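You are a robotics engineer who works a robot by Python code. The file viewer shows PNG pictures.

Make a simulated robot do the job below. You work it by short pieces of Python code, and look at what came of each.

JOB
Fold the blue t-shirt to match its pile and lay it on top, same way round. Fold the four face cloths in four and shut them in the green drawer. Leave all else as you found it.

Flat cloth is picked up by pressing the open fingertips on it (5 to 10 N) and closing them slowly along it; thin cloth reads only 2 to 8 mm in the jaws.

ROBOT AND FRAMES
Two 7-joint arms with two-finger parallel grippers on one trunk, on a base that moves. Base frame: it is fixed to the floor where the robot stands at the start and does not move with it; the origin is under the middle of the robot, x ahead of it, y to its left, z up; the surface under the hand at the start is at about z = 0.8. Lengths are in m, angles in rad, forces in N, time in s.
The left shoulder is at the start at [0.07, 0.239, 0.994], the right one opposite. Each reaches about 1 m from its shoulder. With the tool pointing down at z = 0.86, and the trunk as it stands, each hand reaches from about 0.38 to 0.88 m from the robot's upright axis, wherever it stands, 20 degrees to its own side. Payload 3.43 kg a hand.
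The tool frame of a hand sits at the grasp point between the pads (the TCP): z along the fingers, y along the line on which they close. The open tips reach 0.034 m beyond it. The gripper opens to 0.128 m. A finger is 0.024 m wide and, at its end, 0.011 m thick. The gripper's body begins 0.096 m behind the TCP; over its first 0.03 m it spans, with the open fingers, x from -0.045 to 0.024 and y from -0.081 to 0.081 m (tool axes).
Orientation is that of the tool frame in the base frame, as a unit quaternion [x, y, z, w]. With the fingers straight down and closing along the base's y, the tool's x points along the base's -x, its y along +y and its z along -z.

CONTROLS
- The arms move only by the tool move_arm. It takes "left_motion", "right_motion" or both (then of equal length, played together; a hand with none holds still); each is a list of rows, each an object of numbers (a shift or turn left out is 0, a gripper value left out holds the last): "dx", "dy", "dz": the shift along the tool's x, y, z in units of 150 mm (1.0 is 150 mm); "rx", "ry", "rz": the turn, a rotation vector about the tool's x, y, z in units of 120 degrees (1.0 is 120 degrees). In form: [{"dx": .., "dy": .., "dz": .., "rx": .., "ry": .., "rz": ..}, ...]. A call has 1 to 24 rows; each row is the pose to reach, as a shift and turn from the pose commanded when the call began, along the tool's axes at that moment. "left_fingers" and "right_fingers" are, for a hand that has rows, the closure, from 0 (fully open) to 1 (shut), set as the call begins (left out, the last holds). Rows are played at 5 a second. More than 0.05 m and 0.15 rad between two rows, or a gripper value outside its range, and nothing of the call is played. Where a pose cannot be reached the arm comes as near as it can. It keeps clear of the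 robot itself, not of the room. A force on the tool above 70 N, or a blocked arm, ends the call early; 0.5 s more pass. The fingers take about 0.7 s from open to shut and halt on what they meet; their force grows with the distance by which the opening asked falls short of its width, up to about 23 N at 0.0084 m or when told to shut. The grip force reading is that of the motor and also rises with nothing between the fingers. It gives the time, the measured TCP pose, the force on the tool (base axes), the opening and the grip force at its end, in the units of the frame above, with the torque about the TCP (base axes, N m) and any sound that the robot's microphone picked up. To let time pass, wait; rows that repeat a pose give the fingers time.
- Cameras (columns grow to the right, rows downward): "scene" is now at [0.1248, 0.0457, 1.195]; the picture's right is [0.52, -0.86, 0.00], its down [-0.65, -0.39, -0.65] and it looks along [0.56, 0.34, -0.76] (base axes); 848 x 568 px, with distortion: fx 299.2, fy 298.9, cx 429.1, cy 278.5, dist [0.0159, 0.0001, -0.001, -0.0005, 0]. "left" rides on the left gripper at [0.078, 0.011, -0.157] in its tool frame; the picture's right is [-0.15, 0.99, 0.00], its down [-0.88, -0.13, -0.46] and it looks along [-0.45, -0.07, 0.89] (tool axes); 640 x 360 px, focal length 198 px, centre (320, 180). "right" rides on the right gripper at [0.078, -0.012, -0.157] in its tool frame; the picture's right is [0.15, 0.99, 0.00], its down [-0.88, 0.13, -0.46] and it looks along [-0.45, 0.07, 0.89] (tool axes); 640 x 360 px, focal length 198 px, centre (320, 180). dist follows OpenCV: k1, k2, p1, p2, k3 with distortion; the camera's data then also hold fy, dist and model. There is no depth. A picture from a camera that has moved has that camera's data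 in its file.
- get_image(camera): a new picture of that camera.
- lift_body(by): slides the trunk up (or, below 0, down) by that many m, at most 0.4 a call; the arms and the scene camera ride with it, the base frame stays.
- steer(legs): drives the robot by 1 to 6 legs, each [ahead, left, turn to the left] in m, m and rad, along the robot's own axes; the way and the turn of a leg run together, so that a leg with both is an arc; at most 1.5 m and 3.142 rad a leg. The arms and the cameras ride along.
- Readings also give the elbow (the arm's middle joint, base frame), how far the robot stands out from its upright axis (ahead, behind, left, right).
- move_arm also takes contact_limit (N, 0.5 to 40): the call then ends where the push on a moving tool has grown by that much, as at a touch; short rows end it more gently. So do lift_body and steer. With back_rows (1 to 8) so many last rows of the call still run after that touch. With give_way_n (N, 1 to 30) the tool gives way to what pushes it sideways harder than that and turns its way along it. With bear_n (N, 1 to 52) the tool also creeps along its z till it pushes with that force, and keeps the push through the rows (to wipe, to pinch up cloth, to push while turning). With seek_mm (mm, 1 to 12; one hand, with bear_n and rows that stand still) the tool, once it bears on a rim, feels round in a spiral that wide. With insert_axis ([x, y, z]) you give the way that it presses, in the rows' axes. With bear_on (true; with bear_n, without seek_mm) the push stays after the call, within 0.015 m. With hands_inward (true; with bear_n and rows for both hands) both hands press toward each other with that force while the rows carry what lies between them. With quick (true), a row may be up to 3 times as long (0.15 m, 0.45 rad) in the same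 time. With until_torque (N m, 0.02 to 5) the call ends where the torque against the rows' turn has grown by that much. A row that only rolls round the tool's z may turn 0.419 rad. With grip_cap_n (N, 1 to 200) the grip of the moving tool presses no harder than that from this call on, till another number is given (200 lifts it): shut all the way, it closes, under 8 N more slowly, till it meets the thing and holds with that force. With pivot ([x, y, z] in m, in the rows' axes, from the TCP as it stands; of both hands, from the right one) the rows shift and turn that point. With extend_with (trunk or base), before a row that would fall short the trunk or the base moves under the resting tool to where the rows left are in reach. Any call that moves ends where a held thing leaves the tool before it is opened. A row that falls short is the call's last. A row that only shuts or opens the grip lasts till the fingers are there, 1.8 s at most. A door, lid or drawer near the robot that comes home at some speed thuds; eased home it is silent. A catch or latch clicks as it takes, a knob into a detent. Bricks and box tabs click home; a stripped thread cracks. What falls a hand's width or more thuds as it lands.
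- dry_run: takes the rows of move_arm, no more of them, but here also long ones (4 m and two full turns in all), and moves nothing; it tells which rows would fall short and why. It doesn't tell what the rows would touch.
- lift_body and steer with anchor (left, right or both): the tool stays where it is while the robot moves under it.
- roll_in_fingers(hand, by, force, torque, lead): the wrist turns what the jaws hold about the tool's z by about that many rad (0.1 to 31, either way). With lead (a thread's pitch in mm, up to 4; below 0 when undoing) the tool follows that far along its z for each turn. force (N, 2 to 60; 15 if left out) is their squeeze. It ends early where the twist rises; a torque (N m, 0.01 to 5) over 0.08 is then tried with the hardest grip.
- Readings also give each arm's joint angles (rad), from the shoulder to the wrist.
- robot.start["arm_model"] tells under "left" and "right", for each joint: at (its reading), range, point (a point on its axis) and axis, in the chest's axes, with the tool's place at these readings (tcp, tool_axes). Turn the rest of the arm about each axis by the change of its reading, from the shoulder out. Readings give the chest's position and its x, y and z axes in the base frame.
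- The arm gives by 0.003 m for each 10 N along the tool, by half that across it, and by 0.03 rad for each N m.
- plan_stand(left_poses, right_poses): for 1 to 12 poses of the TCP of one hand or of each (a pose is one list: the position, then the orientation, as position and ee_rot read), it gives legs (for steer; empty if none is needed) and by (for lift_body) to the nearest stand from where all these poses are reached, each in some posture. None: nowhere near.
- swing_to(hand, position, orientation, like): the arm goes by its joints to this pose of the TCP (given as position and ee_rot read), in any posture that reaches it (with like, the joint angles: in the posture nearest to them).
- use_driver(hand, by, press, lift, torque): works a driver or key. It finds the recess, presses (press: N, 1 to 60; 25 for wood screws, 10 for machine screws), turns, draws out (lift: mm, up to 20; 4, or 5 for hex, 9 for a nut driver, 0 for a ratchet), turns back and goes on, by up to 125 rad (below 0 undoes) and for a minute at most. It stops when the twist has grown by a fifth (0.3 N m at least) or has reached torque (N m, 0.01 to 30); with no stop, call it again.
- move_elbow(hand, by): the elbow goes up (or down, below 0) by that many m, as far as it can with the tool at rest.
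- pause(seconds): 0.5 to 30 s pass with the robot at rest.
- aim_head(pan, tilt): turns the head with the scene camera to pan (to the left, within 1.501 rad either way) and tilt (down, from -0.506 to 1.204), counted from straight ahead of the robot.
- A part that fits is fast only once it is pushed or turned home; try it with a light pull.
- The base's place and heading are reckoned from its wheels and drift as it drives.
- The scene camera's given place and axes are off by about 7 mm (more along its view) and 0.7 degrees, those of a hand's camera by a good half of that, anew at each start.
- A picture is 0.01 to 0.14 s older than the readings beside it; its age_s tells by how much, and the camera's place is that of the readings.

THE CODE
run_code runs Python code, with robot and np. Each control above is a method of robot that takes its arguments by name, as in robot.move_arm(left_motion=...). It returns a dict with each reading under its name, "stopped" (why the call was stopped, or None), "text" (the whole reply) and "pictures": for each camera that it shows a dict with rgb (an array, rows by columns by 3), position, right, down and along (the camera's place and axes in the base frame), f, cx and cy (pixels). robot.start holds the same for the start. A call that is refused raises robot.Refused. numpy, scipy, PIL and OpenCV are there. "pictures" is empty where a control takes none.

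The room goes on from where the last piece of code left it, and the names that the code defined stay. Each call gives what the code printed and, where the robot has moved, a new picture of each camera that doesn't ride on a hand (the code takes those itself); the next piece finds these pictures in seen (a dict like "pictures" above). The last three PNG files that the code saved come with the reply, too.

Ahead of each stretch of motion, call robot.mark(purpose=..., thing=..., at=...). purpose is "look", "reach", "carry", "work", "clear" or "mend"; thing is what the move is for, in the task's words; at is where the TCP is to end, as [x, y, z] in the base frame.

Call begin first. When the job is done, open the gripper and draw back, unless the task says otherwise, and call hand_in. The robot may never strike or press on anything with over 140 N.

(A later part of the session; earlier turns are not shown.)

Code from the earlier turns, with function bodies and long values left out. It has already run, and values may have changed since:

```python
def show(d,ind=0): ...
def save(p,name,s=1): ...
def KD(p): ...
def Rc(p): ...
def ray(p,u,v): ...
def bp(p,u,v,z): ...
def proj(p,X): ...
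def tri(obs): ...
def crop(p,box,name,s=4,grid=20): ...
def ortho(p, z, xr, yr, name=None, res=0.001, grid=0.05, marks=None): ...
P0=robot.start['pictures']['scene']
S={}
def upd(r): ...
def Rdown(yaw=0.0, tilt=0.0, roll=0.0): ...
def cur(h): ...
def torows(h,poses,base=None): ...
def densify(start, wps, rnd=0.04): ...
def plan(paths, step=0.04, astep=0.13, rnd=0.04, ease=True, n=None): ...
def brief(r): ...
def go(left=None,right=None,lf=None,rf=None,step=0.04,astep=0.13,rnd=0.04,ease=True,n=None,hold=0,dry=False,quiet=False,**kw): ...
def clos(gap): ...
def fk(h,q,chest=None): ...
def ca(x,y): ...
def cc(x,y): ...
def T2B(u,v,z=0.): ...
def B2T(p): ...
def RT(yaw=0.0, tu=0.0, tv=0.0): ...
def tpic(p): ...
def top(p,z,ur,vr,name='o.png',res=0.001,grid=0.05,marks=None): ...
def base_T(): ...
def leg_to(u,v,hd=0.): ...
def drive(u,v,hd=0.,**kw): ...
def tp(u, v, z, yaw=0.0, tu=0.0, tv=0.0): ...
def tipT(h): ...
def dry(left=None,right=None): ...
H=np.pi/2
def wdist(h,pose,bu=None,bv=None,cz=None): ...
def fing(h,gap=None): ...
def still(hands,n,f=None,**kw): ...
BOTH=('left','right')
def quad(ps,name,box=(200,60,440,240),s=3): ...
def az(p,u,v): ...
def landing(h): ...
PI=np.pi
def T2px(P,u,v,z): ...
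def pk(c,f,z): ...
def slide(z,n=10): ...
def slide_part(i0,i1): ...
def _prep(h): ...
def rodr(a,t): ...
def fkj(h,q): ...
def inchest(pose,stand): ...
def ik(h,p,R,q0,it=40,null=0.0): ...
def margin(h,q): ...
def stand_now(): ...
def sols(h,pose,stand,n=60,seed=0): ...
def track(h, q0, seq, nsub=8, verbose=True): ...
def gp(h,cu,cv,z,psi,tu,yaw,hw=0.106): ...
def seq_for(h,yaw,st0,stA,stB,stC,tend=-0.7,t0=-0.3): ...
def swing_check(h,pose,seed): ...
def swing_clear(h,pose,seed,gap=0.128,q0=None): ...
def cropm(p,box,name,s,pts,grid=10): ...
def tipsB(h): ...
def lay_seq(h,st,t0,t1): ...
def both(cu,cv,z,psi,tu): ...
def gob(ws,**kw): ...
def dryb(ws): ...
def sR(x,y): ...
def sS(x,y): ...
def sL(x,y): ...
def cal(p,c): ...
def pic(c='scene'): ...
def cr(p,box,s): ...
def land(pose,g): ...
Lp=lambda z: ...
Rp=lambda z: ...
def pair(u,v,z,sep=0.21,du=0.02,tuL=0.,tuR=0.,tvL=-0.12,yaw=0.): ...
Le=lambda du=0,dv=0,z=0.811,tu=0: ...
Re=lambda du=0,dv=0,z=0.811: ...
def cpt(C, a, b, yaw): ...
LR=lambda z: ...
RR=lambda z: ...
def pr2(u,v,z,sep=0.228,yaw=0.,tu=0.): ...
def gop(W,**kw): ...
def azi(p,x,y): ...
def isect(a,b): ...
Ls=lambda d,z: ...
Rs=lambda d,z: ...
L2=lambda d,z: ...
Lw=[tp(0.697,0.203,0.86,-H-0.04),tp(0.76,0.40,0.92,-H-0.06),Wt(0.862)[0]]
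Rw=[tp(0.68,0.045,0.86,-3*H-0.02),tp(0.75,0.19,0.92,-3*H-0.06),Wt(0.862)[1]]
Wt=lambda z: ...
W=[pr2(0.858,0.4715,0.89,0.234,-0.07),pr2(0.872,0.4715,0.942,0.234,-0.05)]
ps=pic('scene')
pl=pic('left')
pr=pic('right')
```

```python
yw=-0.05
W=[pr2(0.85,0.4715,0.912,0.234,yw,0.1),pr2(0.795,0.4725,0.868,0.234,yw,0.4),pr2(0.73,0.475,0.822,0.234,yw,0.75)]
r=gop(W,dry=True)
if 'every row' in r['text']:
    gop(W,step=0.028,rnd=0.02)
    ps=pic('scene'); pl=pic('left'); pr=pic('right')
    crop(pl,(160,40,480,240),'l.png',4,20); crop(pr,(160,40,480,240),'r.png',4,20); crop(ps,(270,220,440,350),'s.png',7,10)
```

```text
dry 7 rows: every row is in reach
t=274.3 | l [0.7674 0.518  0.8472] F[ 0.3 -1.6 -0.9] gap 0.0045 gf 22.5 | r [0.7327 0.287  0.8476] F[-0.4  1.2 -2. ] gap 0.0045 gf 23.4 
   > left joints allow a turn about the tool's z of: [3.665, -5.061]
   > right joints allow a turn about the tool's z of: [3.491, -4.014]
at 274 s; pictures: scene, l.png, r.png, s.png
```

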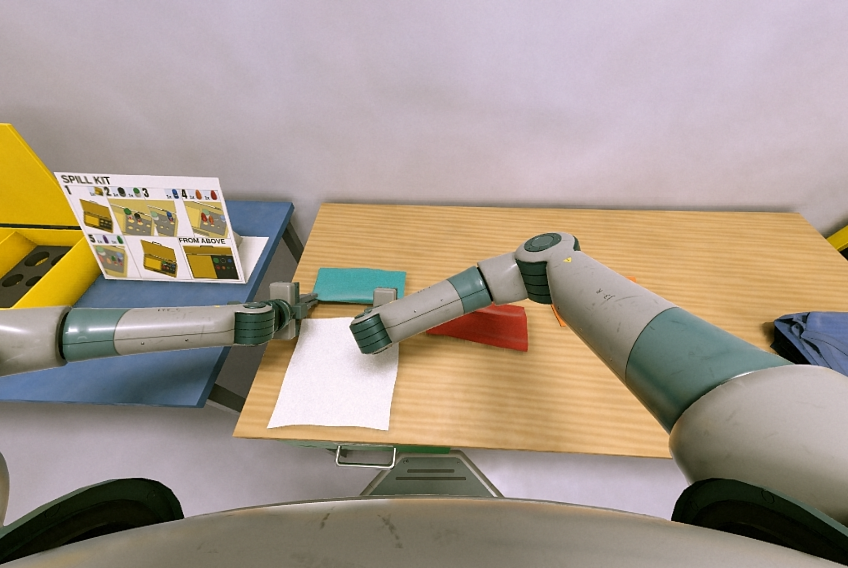

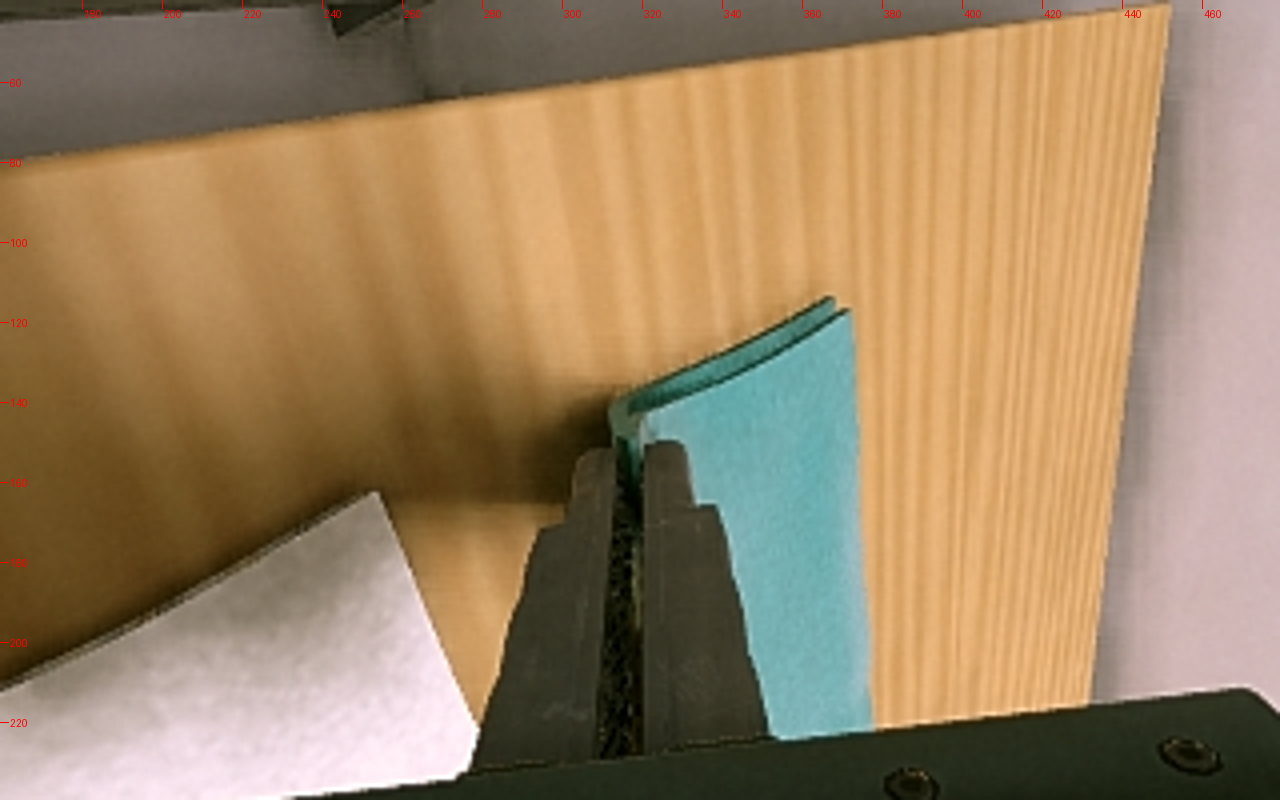

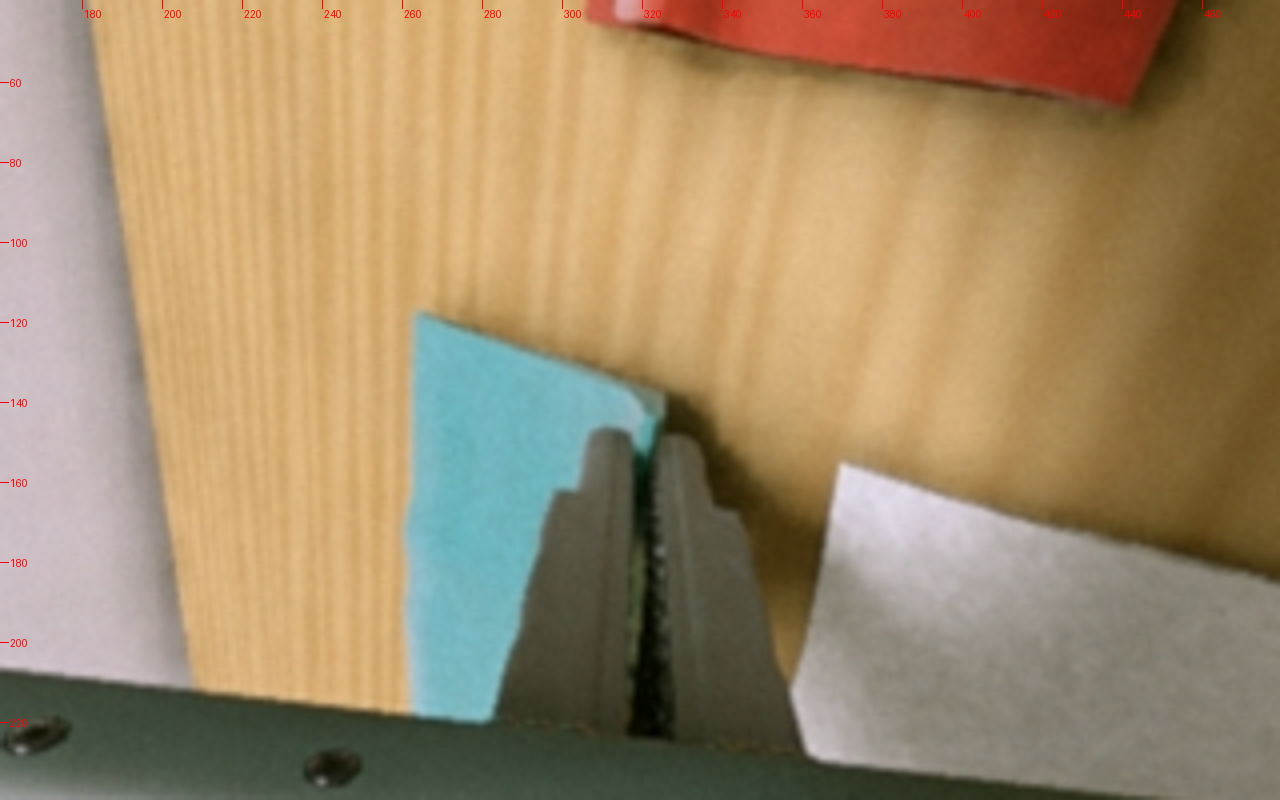

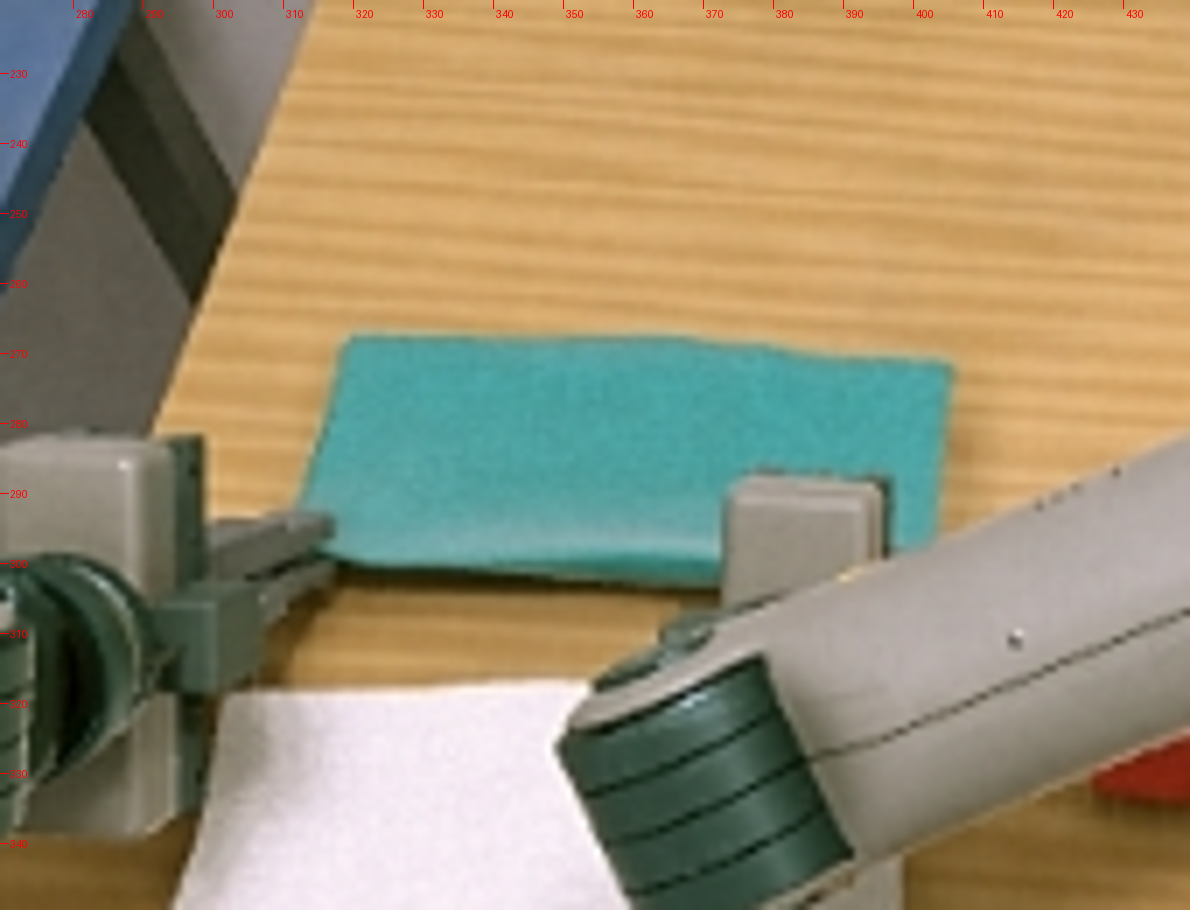

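```python
print(S['left_elbow'],S['right_elbow'])
robot.mark(purpose='clear',thing='teal face cloth',at=list(map(float,pr2(0.66,0.475,0.89,0.24,0,0.1)[0][0])))
def slideout(hands,f,d=0.05):
    a={}
    for h in hands:
        a[h+'_motion']=[dict(dz=-x/0.15) for x in(0.0,0.004,0.022,d)]; a[h+'_fingers']=float(f)
    r=upd(robot.move_arm(**a)); brief(r)
slideout(BOTH,clos(0.026))
robot.mark(purpose='reach',thing='white face cloth',at=list(map(float,pr2(0.538,0.475,0.805,0.24)[0][0])))
gop([pr2(0.665,0.475,0.875,0.24,0,0.0)],lf=clos(0.042),rf=clos(0.042))
b=base_T(); drive(0.03,b[1],b[2])
ps=pic('scene'); pl=pic('left'); pr=pic('right')
top(pl,0.803,(0.36,0.72),(0.45,0.68),'l.png',0.0004,0.02,marks=landing('left')); top(pr,0.803,(0.36,0.72),(0.25,0.48),'r.png',0.0004,0.02,marks=landing('right')); top(ps,0.806,(0.3,0.95),(-0.4,0.7),'t.png',0.0009,0.05)
print(tipT('left'),tipT('right'),S['left_elbow'])
```

```text
[0.49, 0.798, 1.208] [0.606, -0.007, 1.143]
t=276.7 | l [0.7341 0.5232 0.8835] F[ 0.8 -1.7 -1.6] gap 0.0255 gf 0.0 | r [0.699  0.2924 0.8835] F[-0.6  0.7 -2.2] gap 0.0255 gf 0.0 
   > left joints allow a turn about the tool's z of: [3.491, -5.061]
   > right joints allow a turn about the tool's z of: [3.491, -4.014]
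t=278.7 | l [0.7207 0.5261 0.909 ] F[-0.4 -0.8 -0.4] gap 0.0414 gf 0.0 | r [0.6973 0.2867 0.9089] F[-0.5  0.1 -0.7] gap 0.0417 gf 0.0 
   > left joints allow a turn about the tool's z of: [2.443, -3.665]
   > right joints allow a turn about the tool's z of: [3.491, -2.967]
t=280.7 | l [0.5961 0.5395 0.9082] F[-0.2  0.4 -0.5] gap 0.0414 gf 0.1 | r [0.5724 0.3005 0.9082] F[-0.3  0.2 -0.2] gap 0.0417 gf 0.0 
base [0.0317 0.2452 0.027 ]
[0.5393 0.5961 0.8742] [0.5395 0.356  0.8742] [0.422, 0.794, 1.293]
at 281 s; pictures: scene, l.png, r.png, t.png
```

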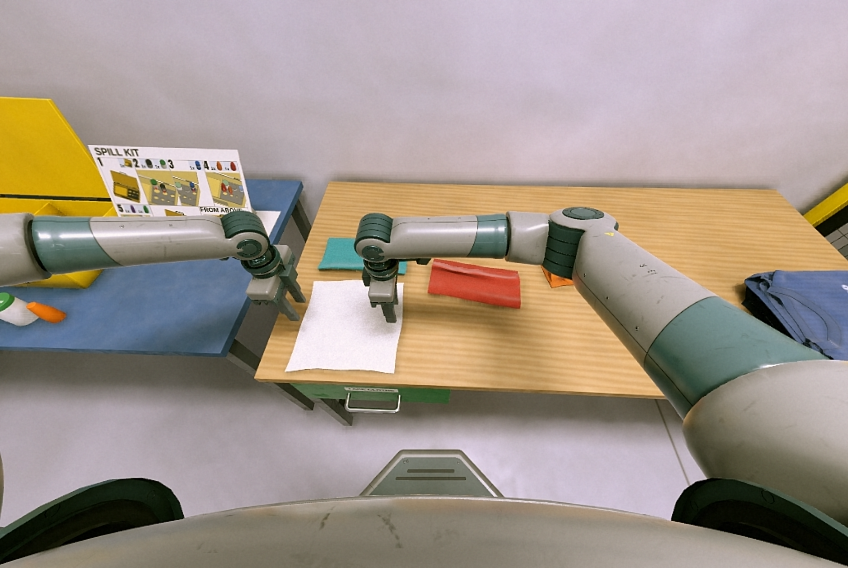

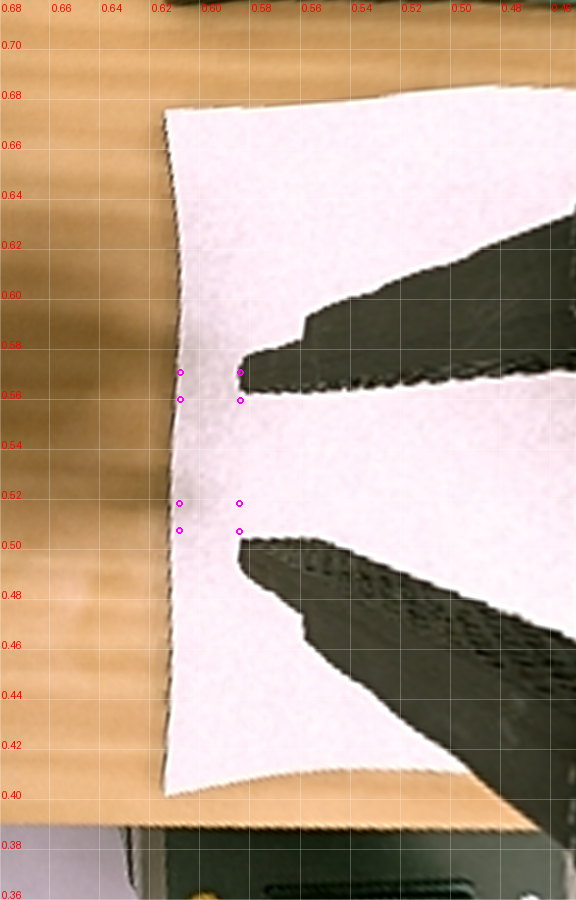

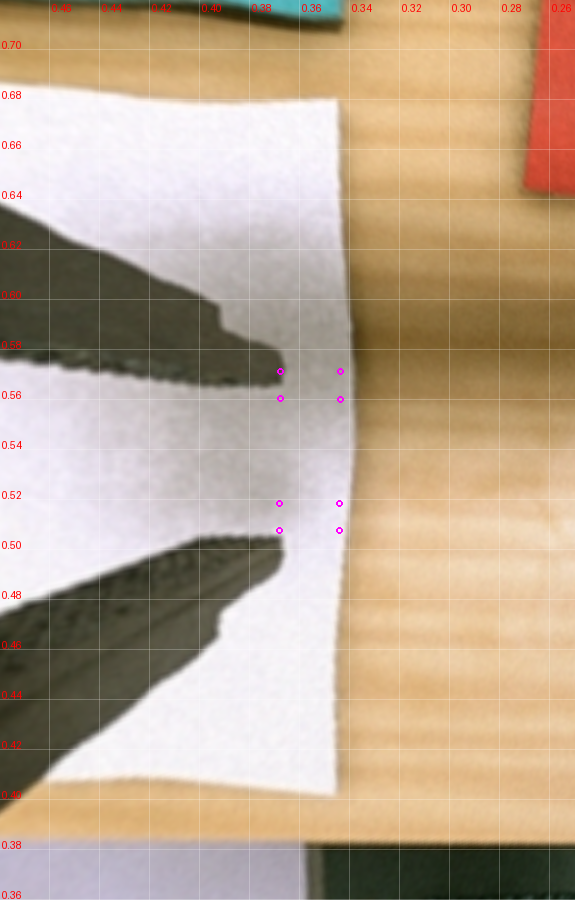

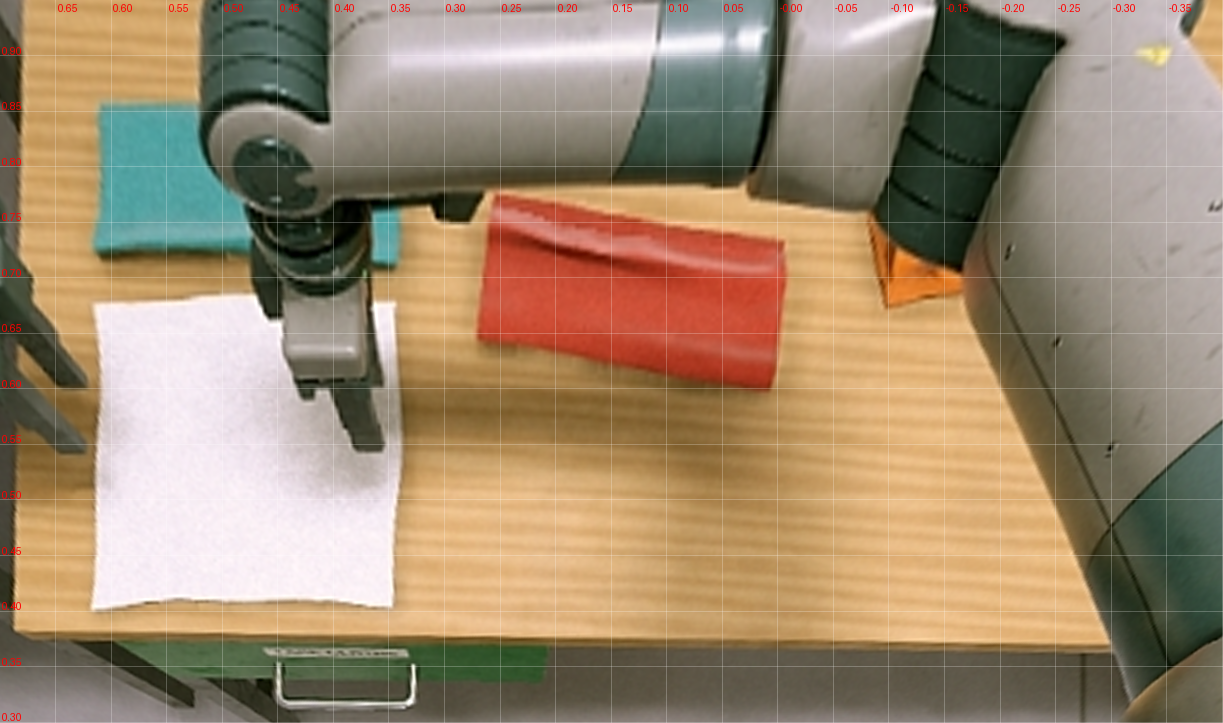

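```python
Ww=lambda u,z,tu=0.,yw=0.: pr2(u,0.4745,z,0.236,yw,tu)
lay=[Ww(0.57,0.89),Ww(0.64,0.945),Ww(0.625,0.915,0.1),Ww(0.57,0.868,0.4),Ww(0.505,0.822,0.7)]
r=gop([Ww(0.54,0.80)]+lay,dry=True)
if 'every row' in r['text']:
    gop([Ww(0.540,0.807,0,0.006)],step=0.03)
    still(BOTH,3,bear_n=7)
    still(BOTH,5,f=1.0,bear_n=7,grip_cap_n=7)
    ps=pic('scene'); pl=pic('left'); pr=pic('right')
    top(pl,0.803,(0.36,0.72),(0.45,0.68),'l.png',0.0004,0.02); top(pr,0.803,(0.36,0.72),(0.25,0.48),'r.png',0.0004,0.02)
```

```text
dry 12 rows: every row is in reach
t=283.0 | l [0.5955 0.5347 0.8417] F[ 0.5  0.6 -0.8] gap 0.0414 gf 0.0 | r [0.5737 0.2996 0.8415] F[-0.4  0.3 -0.1] gap 0.0417 gf 0.0 
   > left joints allow a turn about the tool's z of: [2.443, -3.665]
   > right joints allow a turn about the tool's z of: [3.665, -2.967]
t=283.9 | l [0.5955 0.5345 0.8385] F[0.  1.6 7.2] gap 0.0414 gf 0.0 | r [0.5738 0.2995 0.8377] F[-0.1 -0.7  7.6] gap 0.0417 gf 0.1 
   > left joints allow a turn about the tool's z of: [2.443, -3.665]
   > right joints allow a turn about the tool's z of: [3.665, -2.967]
t=287.9 | l [0.596  0.5343 0.8391] F[ 0.5 -0.4  7.2] gap 0.0054 gf 8.0 | r [0.5737 0.3001 0.8377] F[-0.6  0.9  6.7] gap 0.0057 gf 7.8 
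   > left joints allow a turn about the tool's z of: [2.443, -3.665]
   > right joints allow a turn about the tool's z of: [3.665, -2.967]
at 288 s; pictures: scene, l.png, r.png
```

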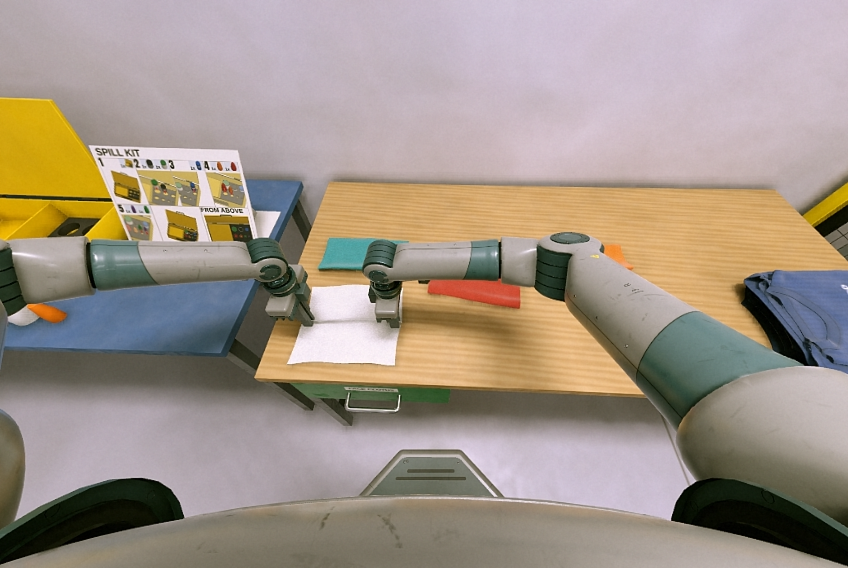

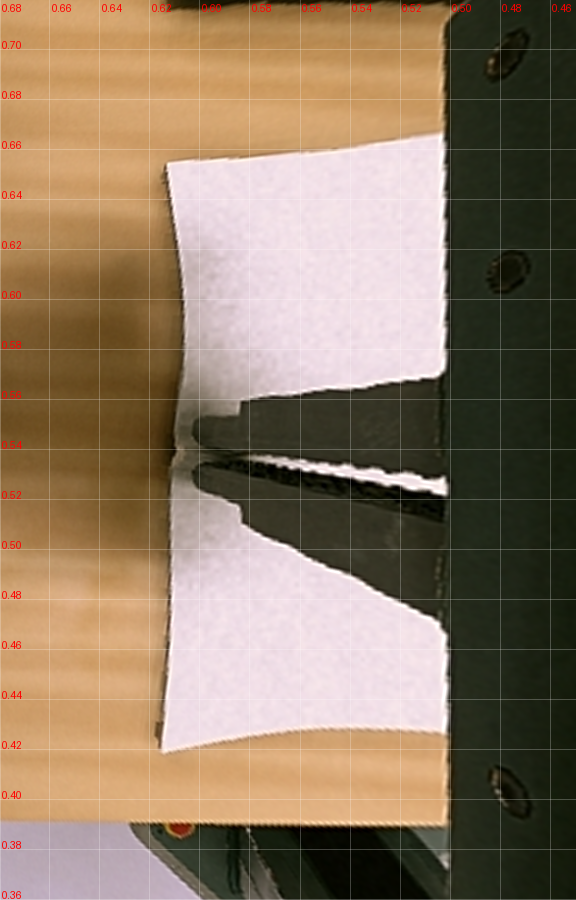

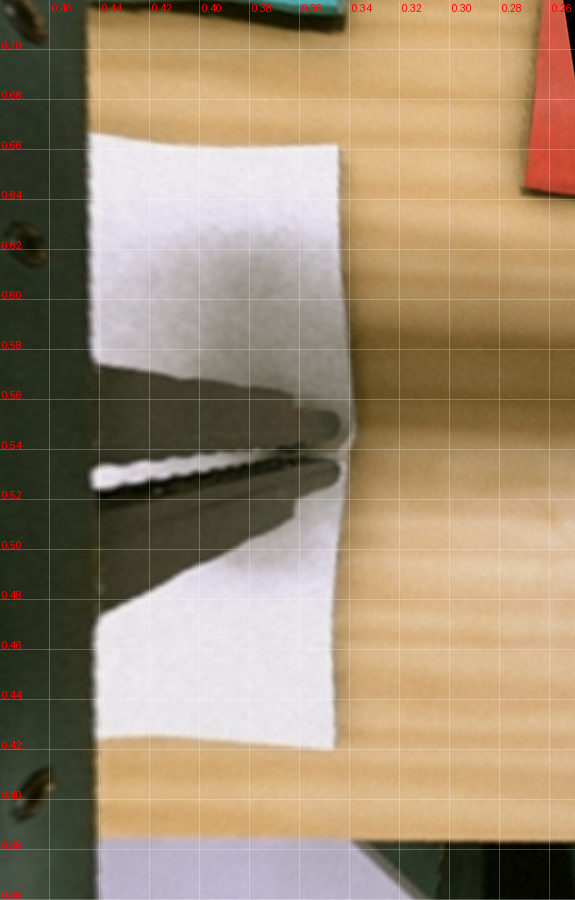

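```python
robot.mark(purpose='work',thing='white face cloth',at=list(map(float,lay[-1][0][0])))
gop([Ww(0.565,0.90),Ww(0.635,0.945)],lf=1,rf=1,grip_cap_n=200,step=0.03)
pl0=pic('left'); pr0=pic('right')
if min(S['left_finger_gap'],S['right_finger_gap'])>0.002:
    gop([Ww(0.615,0.913,0.1),Ww(0.56,0.868,0.4),Ww(0.495,0.822,0.7)],step=0.028,rnd=0.02)
    ps=pic('scene'); pl=pic('left'); pr=pic('right')
    crop(pl,(160,40,480,240),'l.png',3,20); crop(pr,(160,40,480,240),'r.png',3,20); crop(ps,(250,220,460,420),'s.png',5,10)
```

```text
t=290.0 | l [0.69   0.5262 0.9764] F[-0.2 -1.2 -0.8] gap 0.0045 gf 23.1 | r [0.6678 0.2917 0.9752] F[-0.4  0.5 -0.8] gap 0.0045 gf 22.6 
   > left joints allow a turn about the tool's z of: [2.094, -3.665]
   > right joints allow a turn about the tool's z of: [3.491, -2.618]
t=292.8 | l [0.5303 0.5427 0.848 ] F[ 1.2 -2.  -0.1] gap 0.0045 gf 22.8 | r [0.5064 0.3082 0.8481] F[-0.2  0.7 -1.3] gap 0.0045 gf 22.9 
   > left joints allow a turn about the tool's z of: [3.491, -5.061]
   > right joints allow a turn about the tool's z of: [3.665, -4.189]
at 293 s; pictures: scene, l.png, r.png, s.png
```

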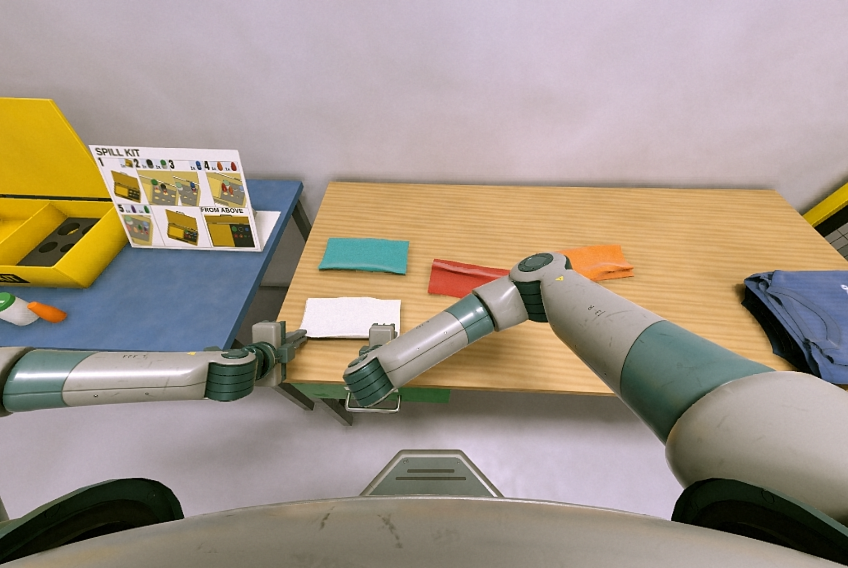

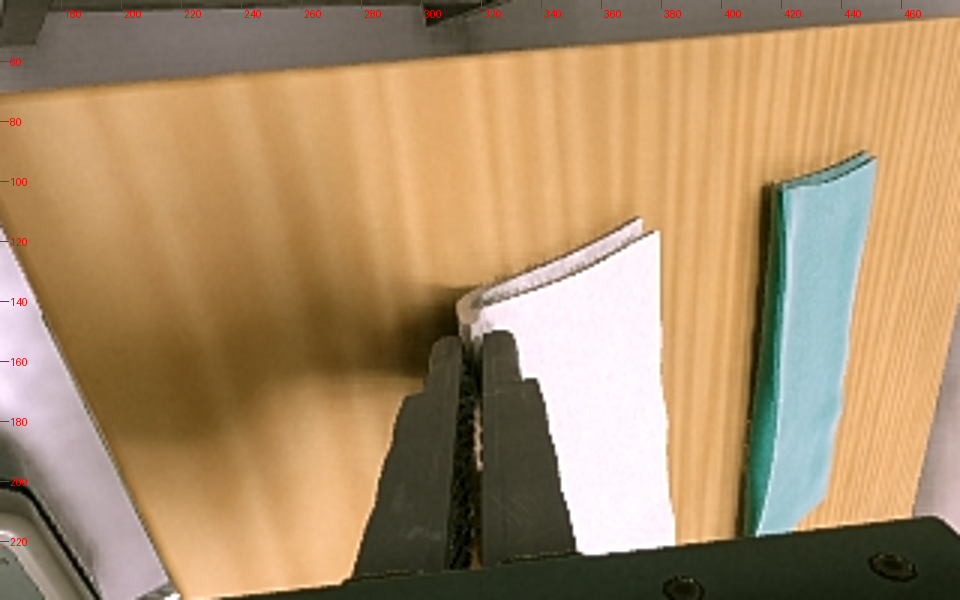

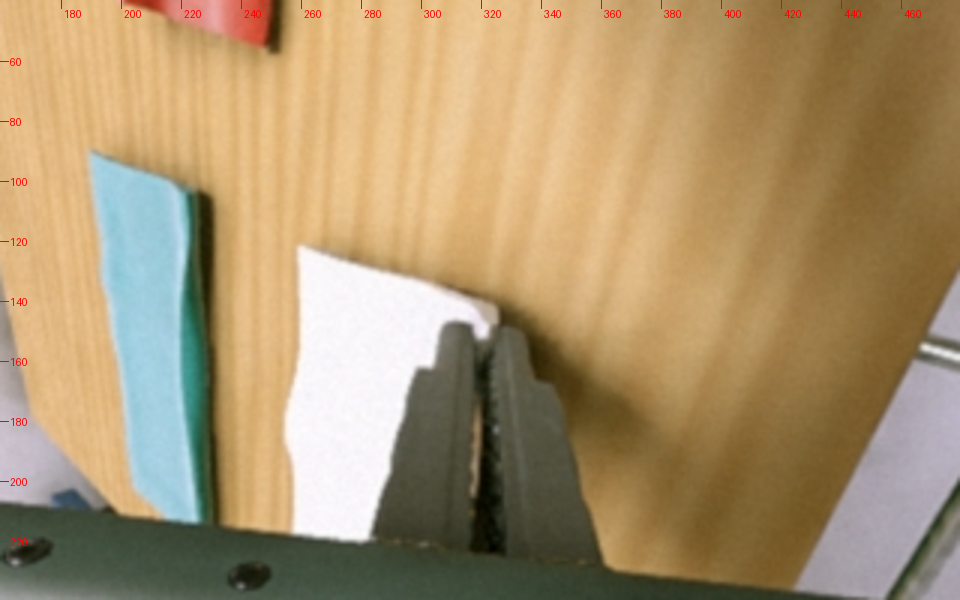

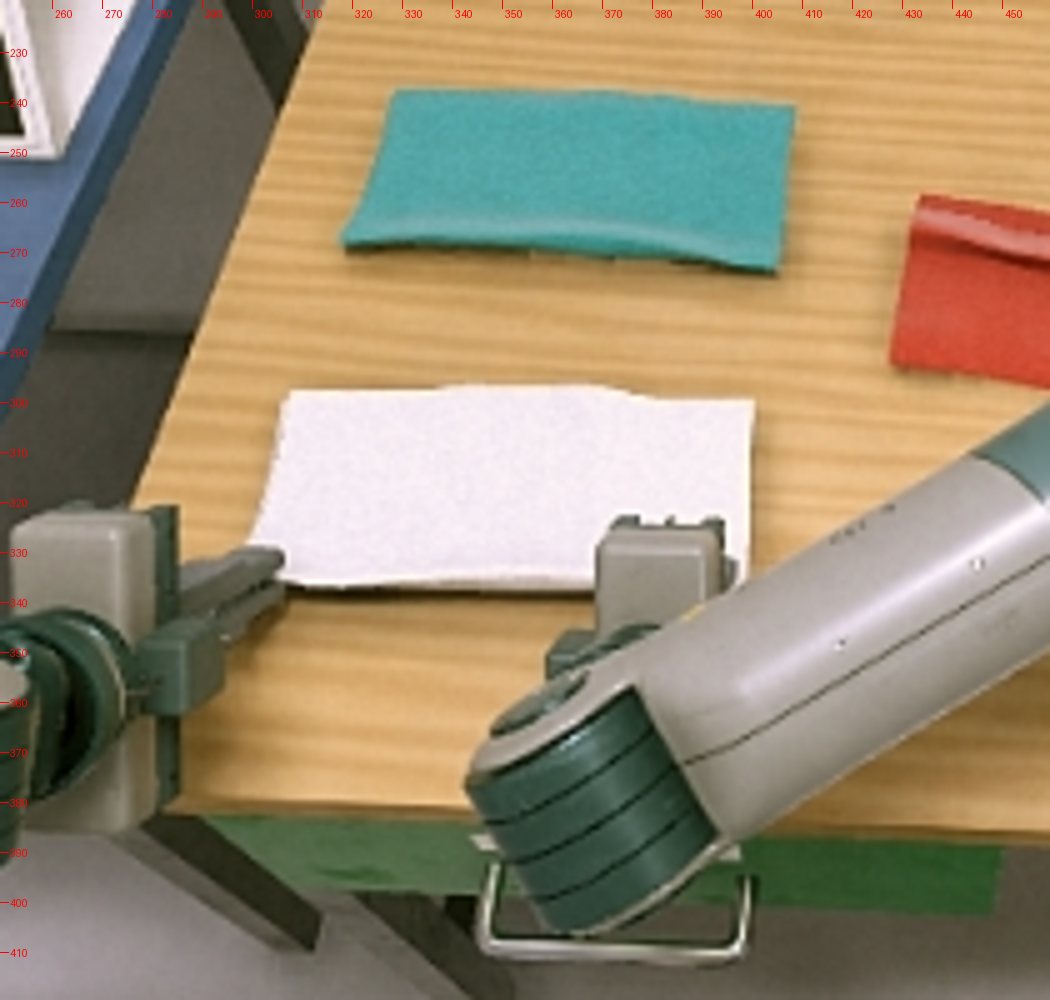

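```python
save(pl,'l.png',2); save(pr,'r.png',2); crop(ps,(325,375,465,425),'s.png',10,10)
print(S['left_elbow'],S['right_elbow'],S['left_joint angles'],S['right_joint angles'])
```

```text
[0.32, 0.838, 1.21] [0.462, 0.013, 1.113] [0.869, 1.134, -1.878, 2.218, -0.126, -1.065, 0.166] [1.007, -0.028, -2.005, 1.843, 0.302, -1.744, 0.531]
at 293 s; pictures: l.png, r.png, s.png
```

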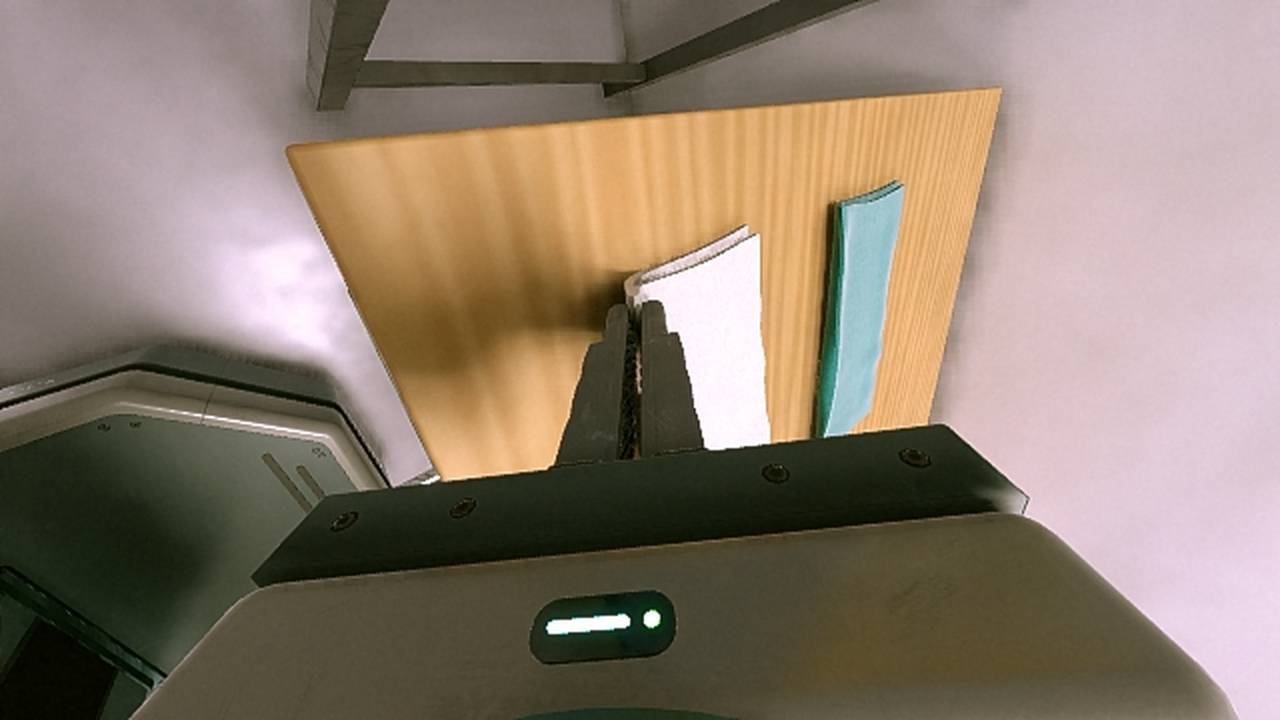

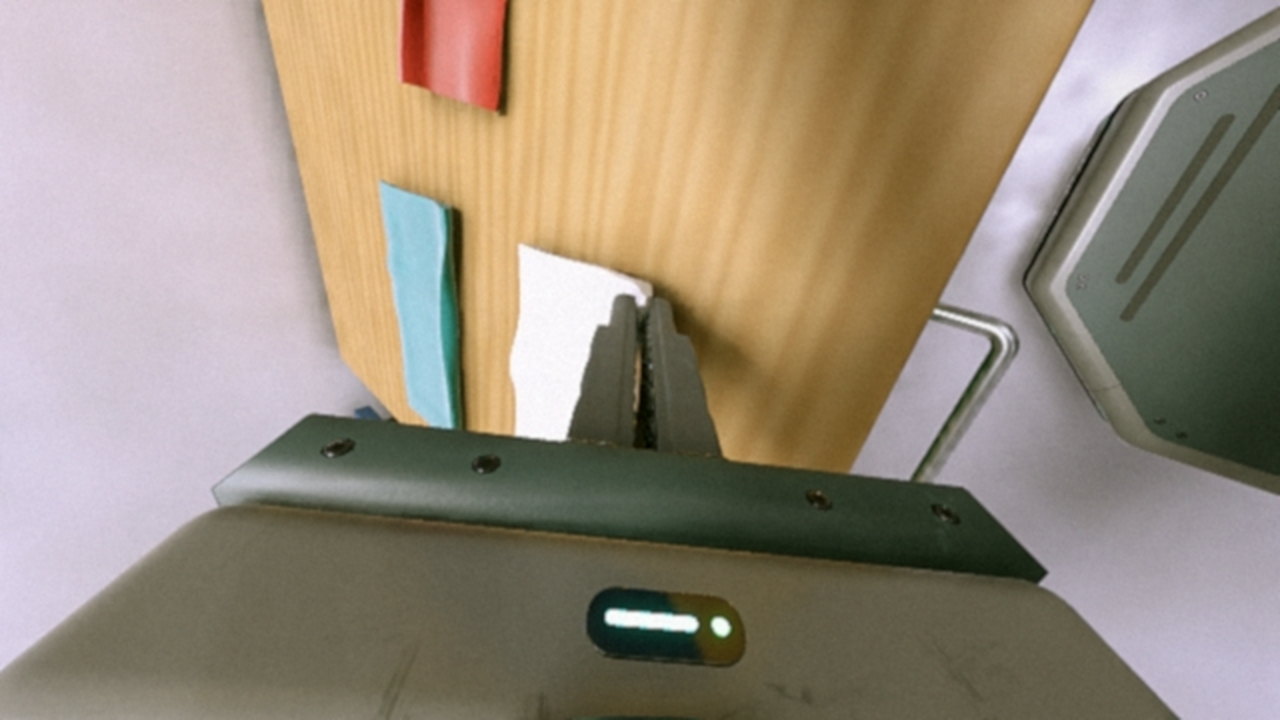

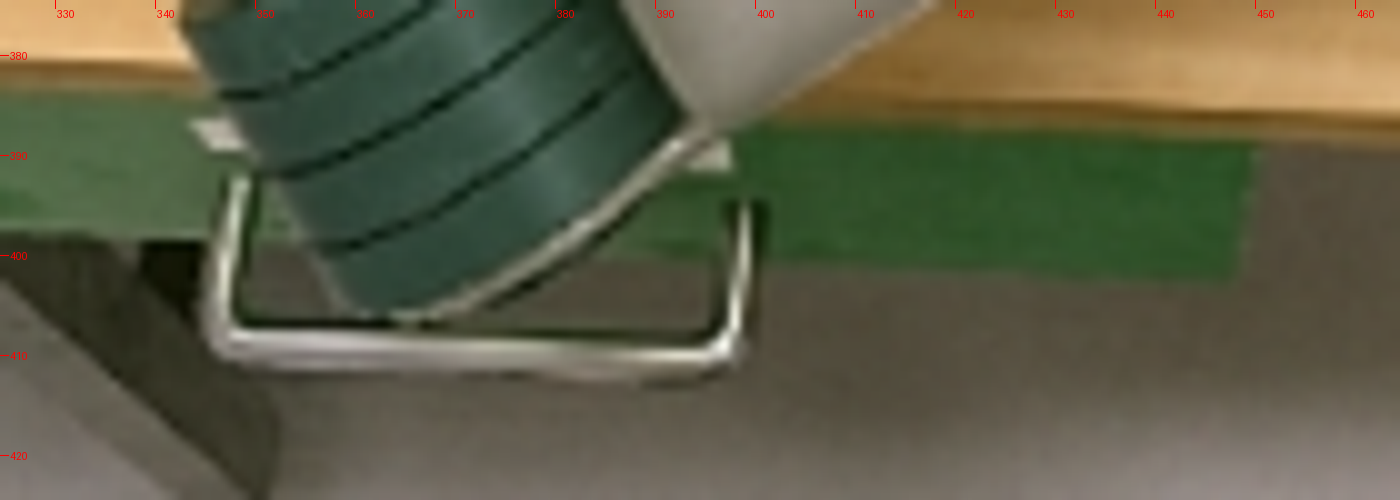

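```python
X,e=tri([(ps,397.3,410.3),(pr,506,166)]); Hc=B2T(X); print('corner',np.round(Hc,4),e)
zH=Hc[2]
for nm,(a,b) in dict(lc=(346.3,408.3),rc=(397.3,410.3),lroot=(349,392),rroot=(399,394.5)).items(): print(nm,np.round(B2T(bp(ps,a,b,zH)),4))
for a,b in[(506,166),(462,238),(468,156)]: print('r',np.round(B2T(bp(pr,a,b,zH)),4))
# drawer front plane
def bpu(p,a,b,u):
    o,d=ray(p,a,b); o2=B2T(o); d2=B2T(o+d)-o2; return o2+d2*(u-o2[0])/d2[0]
for u in(0.378,0.385,0.39): print(u,np.round(bpu(ps,448,402.5,u),3),np.round(bpu(ps,450,389,u),3),np.round(bpu(ps,399,394.5,u),3))
print(np.round(B2T(bp(ps,440,385.5,0.80)),4),np.round(B2T(bp(pr,468,155,0.80)),4))
```

```text
corner [0.3429 0.3421 0.6776] [0.0012, 0.0012]
lc [0.3447 0.4824 0.6776]
rc [0.3433 0.3432 0.6776]
lroot [0.3877 0.4831 0.6776]
rroot [0.3847 0.3423 0.6776]
r [0.3427 0.3409 0.6776]
r [0.3418 0.4487 0.6776]
r [0.3794 0.3419 0.6776]
0.378 [0.378 0.203 0.632] [0.378 0.205 0.77 ] [0.378 0.34  0.704]
0.385 [0.385 0.201 0.603] [0.385 0.203 0.745] [0.385 0.342 0.676]
0.39 [0.39  0.2   0.582] [0.39  0.202 0.727] [0.39  0.344 0.657]
[0.3772 0.2311 0.8   ] [0.3797 0.317  0.8   ]
at 293 s; pictures: none, as the robot has not moved
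```

```python
p0=P0 if 'rgb' in P0 else P0['scene']
crop(p0,(280,200,470,360),'s.png',7,10)
try: p0c=cal(p0,'scene')
except Exception as e: p0c=p0; print(e)
print(np.round(B2T(p0c['position']),3))
for nm,(a,b),(c,d) in [('lc',(336.5,283.5),(346.3,408.3)),('rc',(383,313),(397.3,410.3)),('fbr',(449.3,349.3),(448,402.5)),('rroot',(396,301.5),(399,394.5)),('tablecorner',(276.5,195.5),(254.5,377))]:
    X,e=tri([(p0c,a,b),(ps,c,d)]); print(nm,np.round(B2T(X),3),e)
```

```text
[0.12  0.058 1.195]
lc [0.341 0.482 0.684] [0.0025, 0.0025]
rc [0.34  0.342 0.689] [0.0005, 0.0005]
fbr [0.378 0.203 0.636] [0.0009, 0.0009]
rroot [0.381 0.342 0.685] [0.0015, 0.0015]
tablecorner [0.384 0.688 0.804] [0.0011, 0.0011]
at 293 s; pictures: s.png
```

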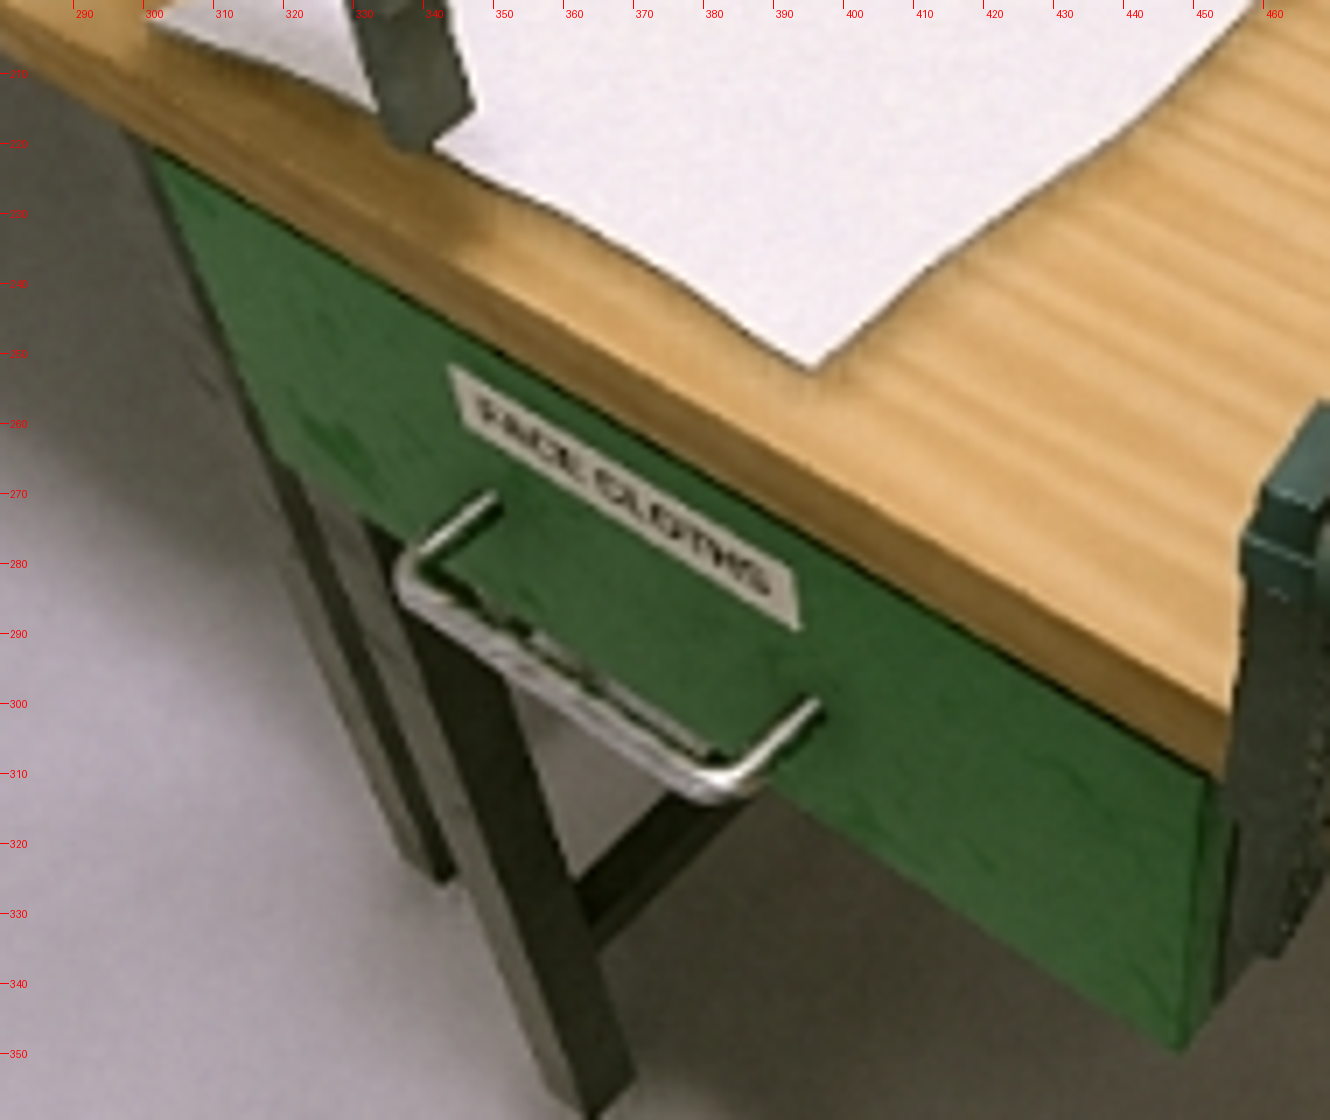

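```python
HB=np.array([0.3415,0.412,0.687])
def hd(u=HB[0],tu=0.45,back=0.,deep=0.016,z=None):
    zz=HB[2] if z is None else z
    d=deep-back
    return tp(u+d*np.sin(tu),HB[1],zz-d*np.cos(tu),-H+0.0,tu,0)
Lw=[tp(0.46,0.592,0.86,-H,0.7),tp(0.36,0.50,0.86,-H,0.55),hd(back=0.07),hd()]
pull=[hd(0.22,0.35),hd(0.09,0.2)]
st=stand_now()
print('left'); track('left',S['left_joint angles'],[(cur('left'),st)]+[(w,st) for w in Lw+pull])
Rw=[tp(0.46,0.356,0.86,-3*H,0.7),tp(0.54,0.2,0.91,-3*H-0.5,0.3),tp(0.64,0.13,0.92,-2*PI+0.3),tp(0.68,0.13,0.90,-2*PI-0.15)]
print('right'); track('right',S['right_joint angles'],[(cur('right'),st)]+[(w,st) for w in Rw])
go(left=Lw+pull,right=Rw+[Rw[-1]]*2,dry=True)
```

```text
left
    [ 0.82  1.21 -1.84  2.36 -0.15 -1.13  0.14] 0.0 0.15 [ 0.19  0.63 -0.13]
    [ 0.66  1.   -1.83  2.51 -0.12 -1.56  0.12] 0.064 -0.64 [ 0.22  0.58 -0.21]
    [ 0.45  0.7  -1.8   2.25 -0.14 -1.55  0.16] 0.0 0.26 [ 0.21  0.49 -0.31]
    [ 0.46  0.66 -1.78  2.03 -0.13 -1.37  0.17] 0.0 0.48 [ 0.22  0.48 -0.32]
    [ 0.29  0.68 -1.85  2.13 -0.23 -1.47  0.21] 0.0 0.39 [ 0.16  0.48 -0.34]
    [ 0.08  0.69 -1.85  2.15 -0.29 -1.51  0.22] 0.0 0.36 [ 0.09  0.49 -0.35]
right
    [ 1.15 -0.13 -2.12  1.96  0.47 -1.81  0.74] 0.0 0.2 [ 0.45 -0.16 -0.19]
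    [ 1.34  0.41 -1.87  2.11  0.89 -1.43  0.78] 0.0 0.4 [ 0.46 -0.38 -0.1 ]
    [ 1.33  0.52 -1.65  1.66  1.34 -1.39  0.9 ] 0.0 0.61 [ 0.44 -0.42 -0.1 ]
    [ 1.29  0.46 -1.62  1.48  1.33 -1.38  1.22] 0.0 0.63 [ 0.45 -0.4  -0.11]
dry 23 rows: left hand would fall short: row 6, 7 (row 6: joint 4 at its end (1 is at the shoulder); short by 0.026 m and 0.035 rad; another posture of the arm reaches the last pose; with extend_with the robot looks for a place from which the rows are in reach)
at 293 s; pictures: scene
```

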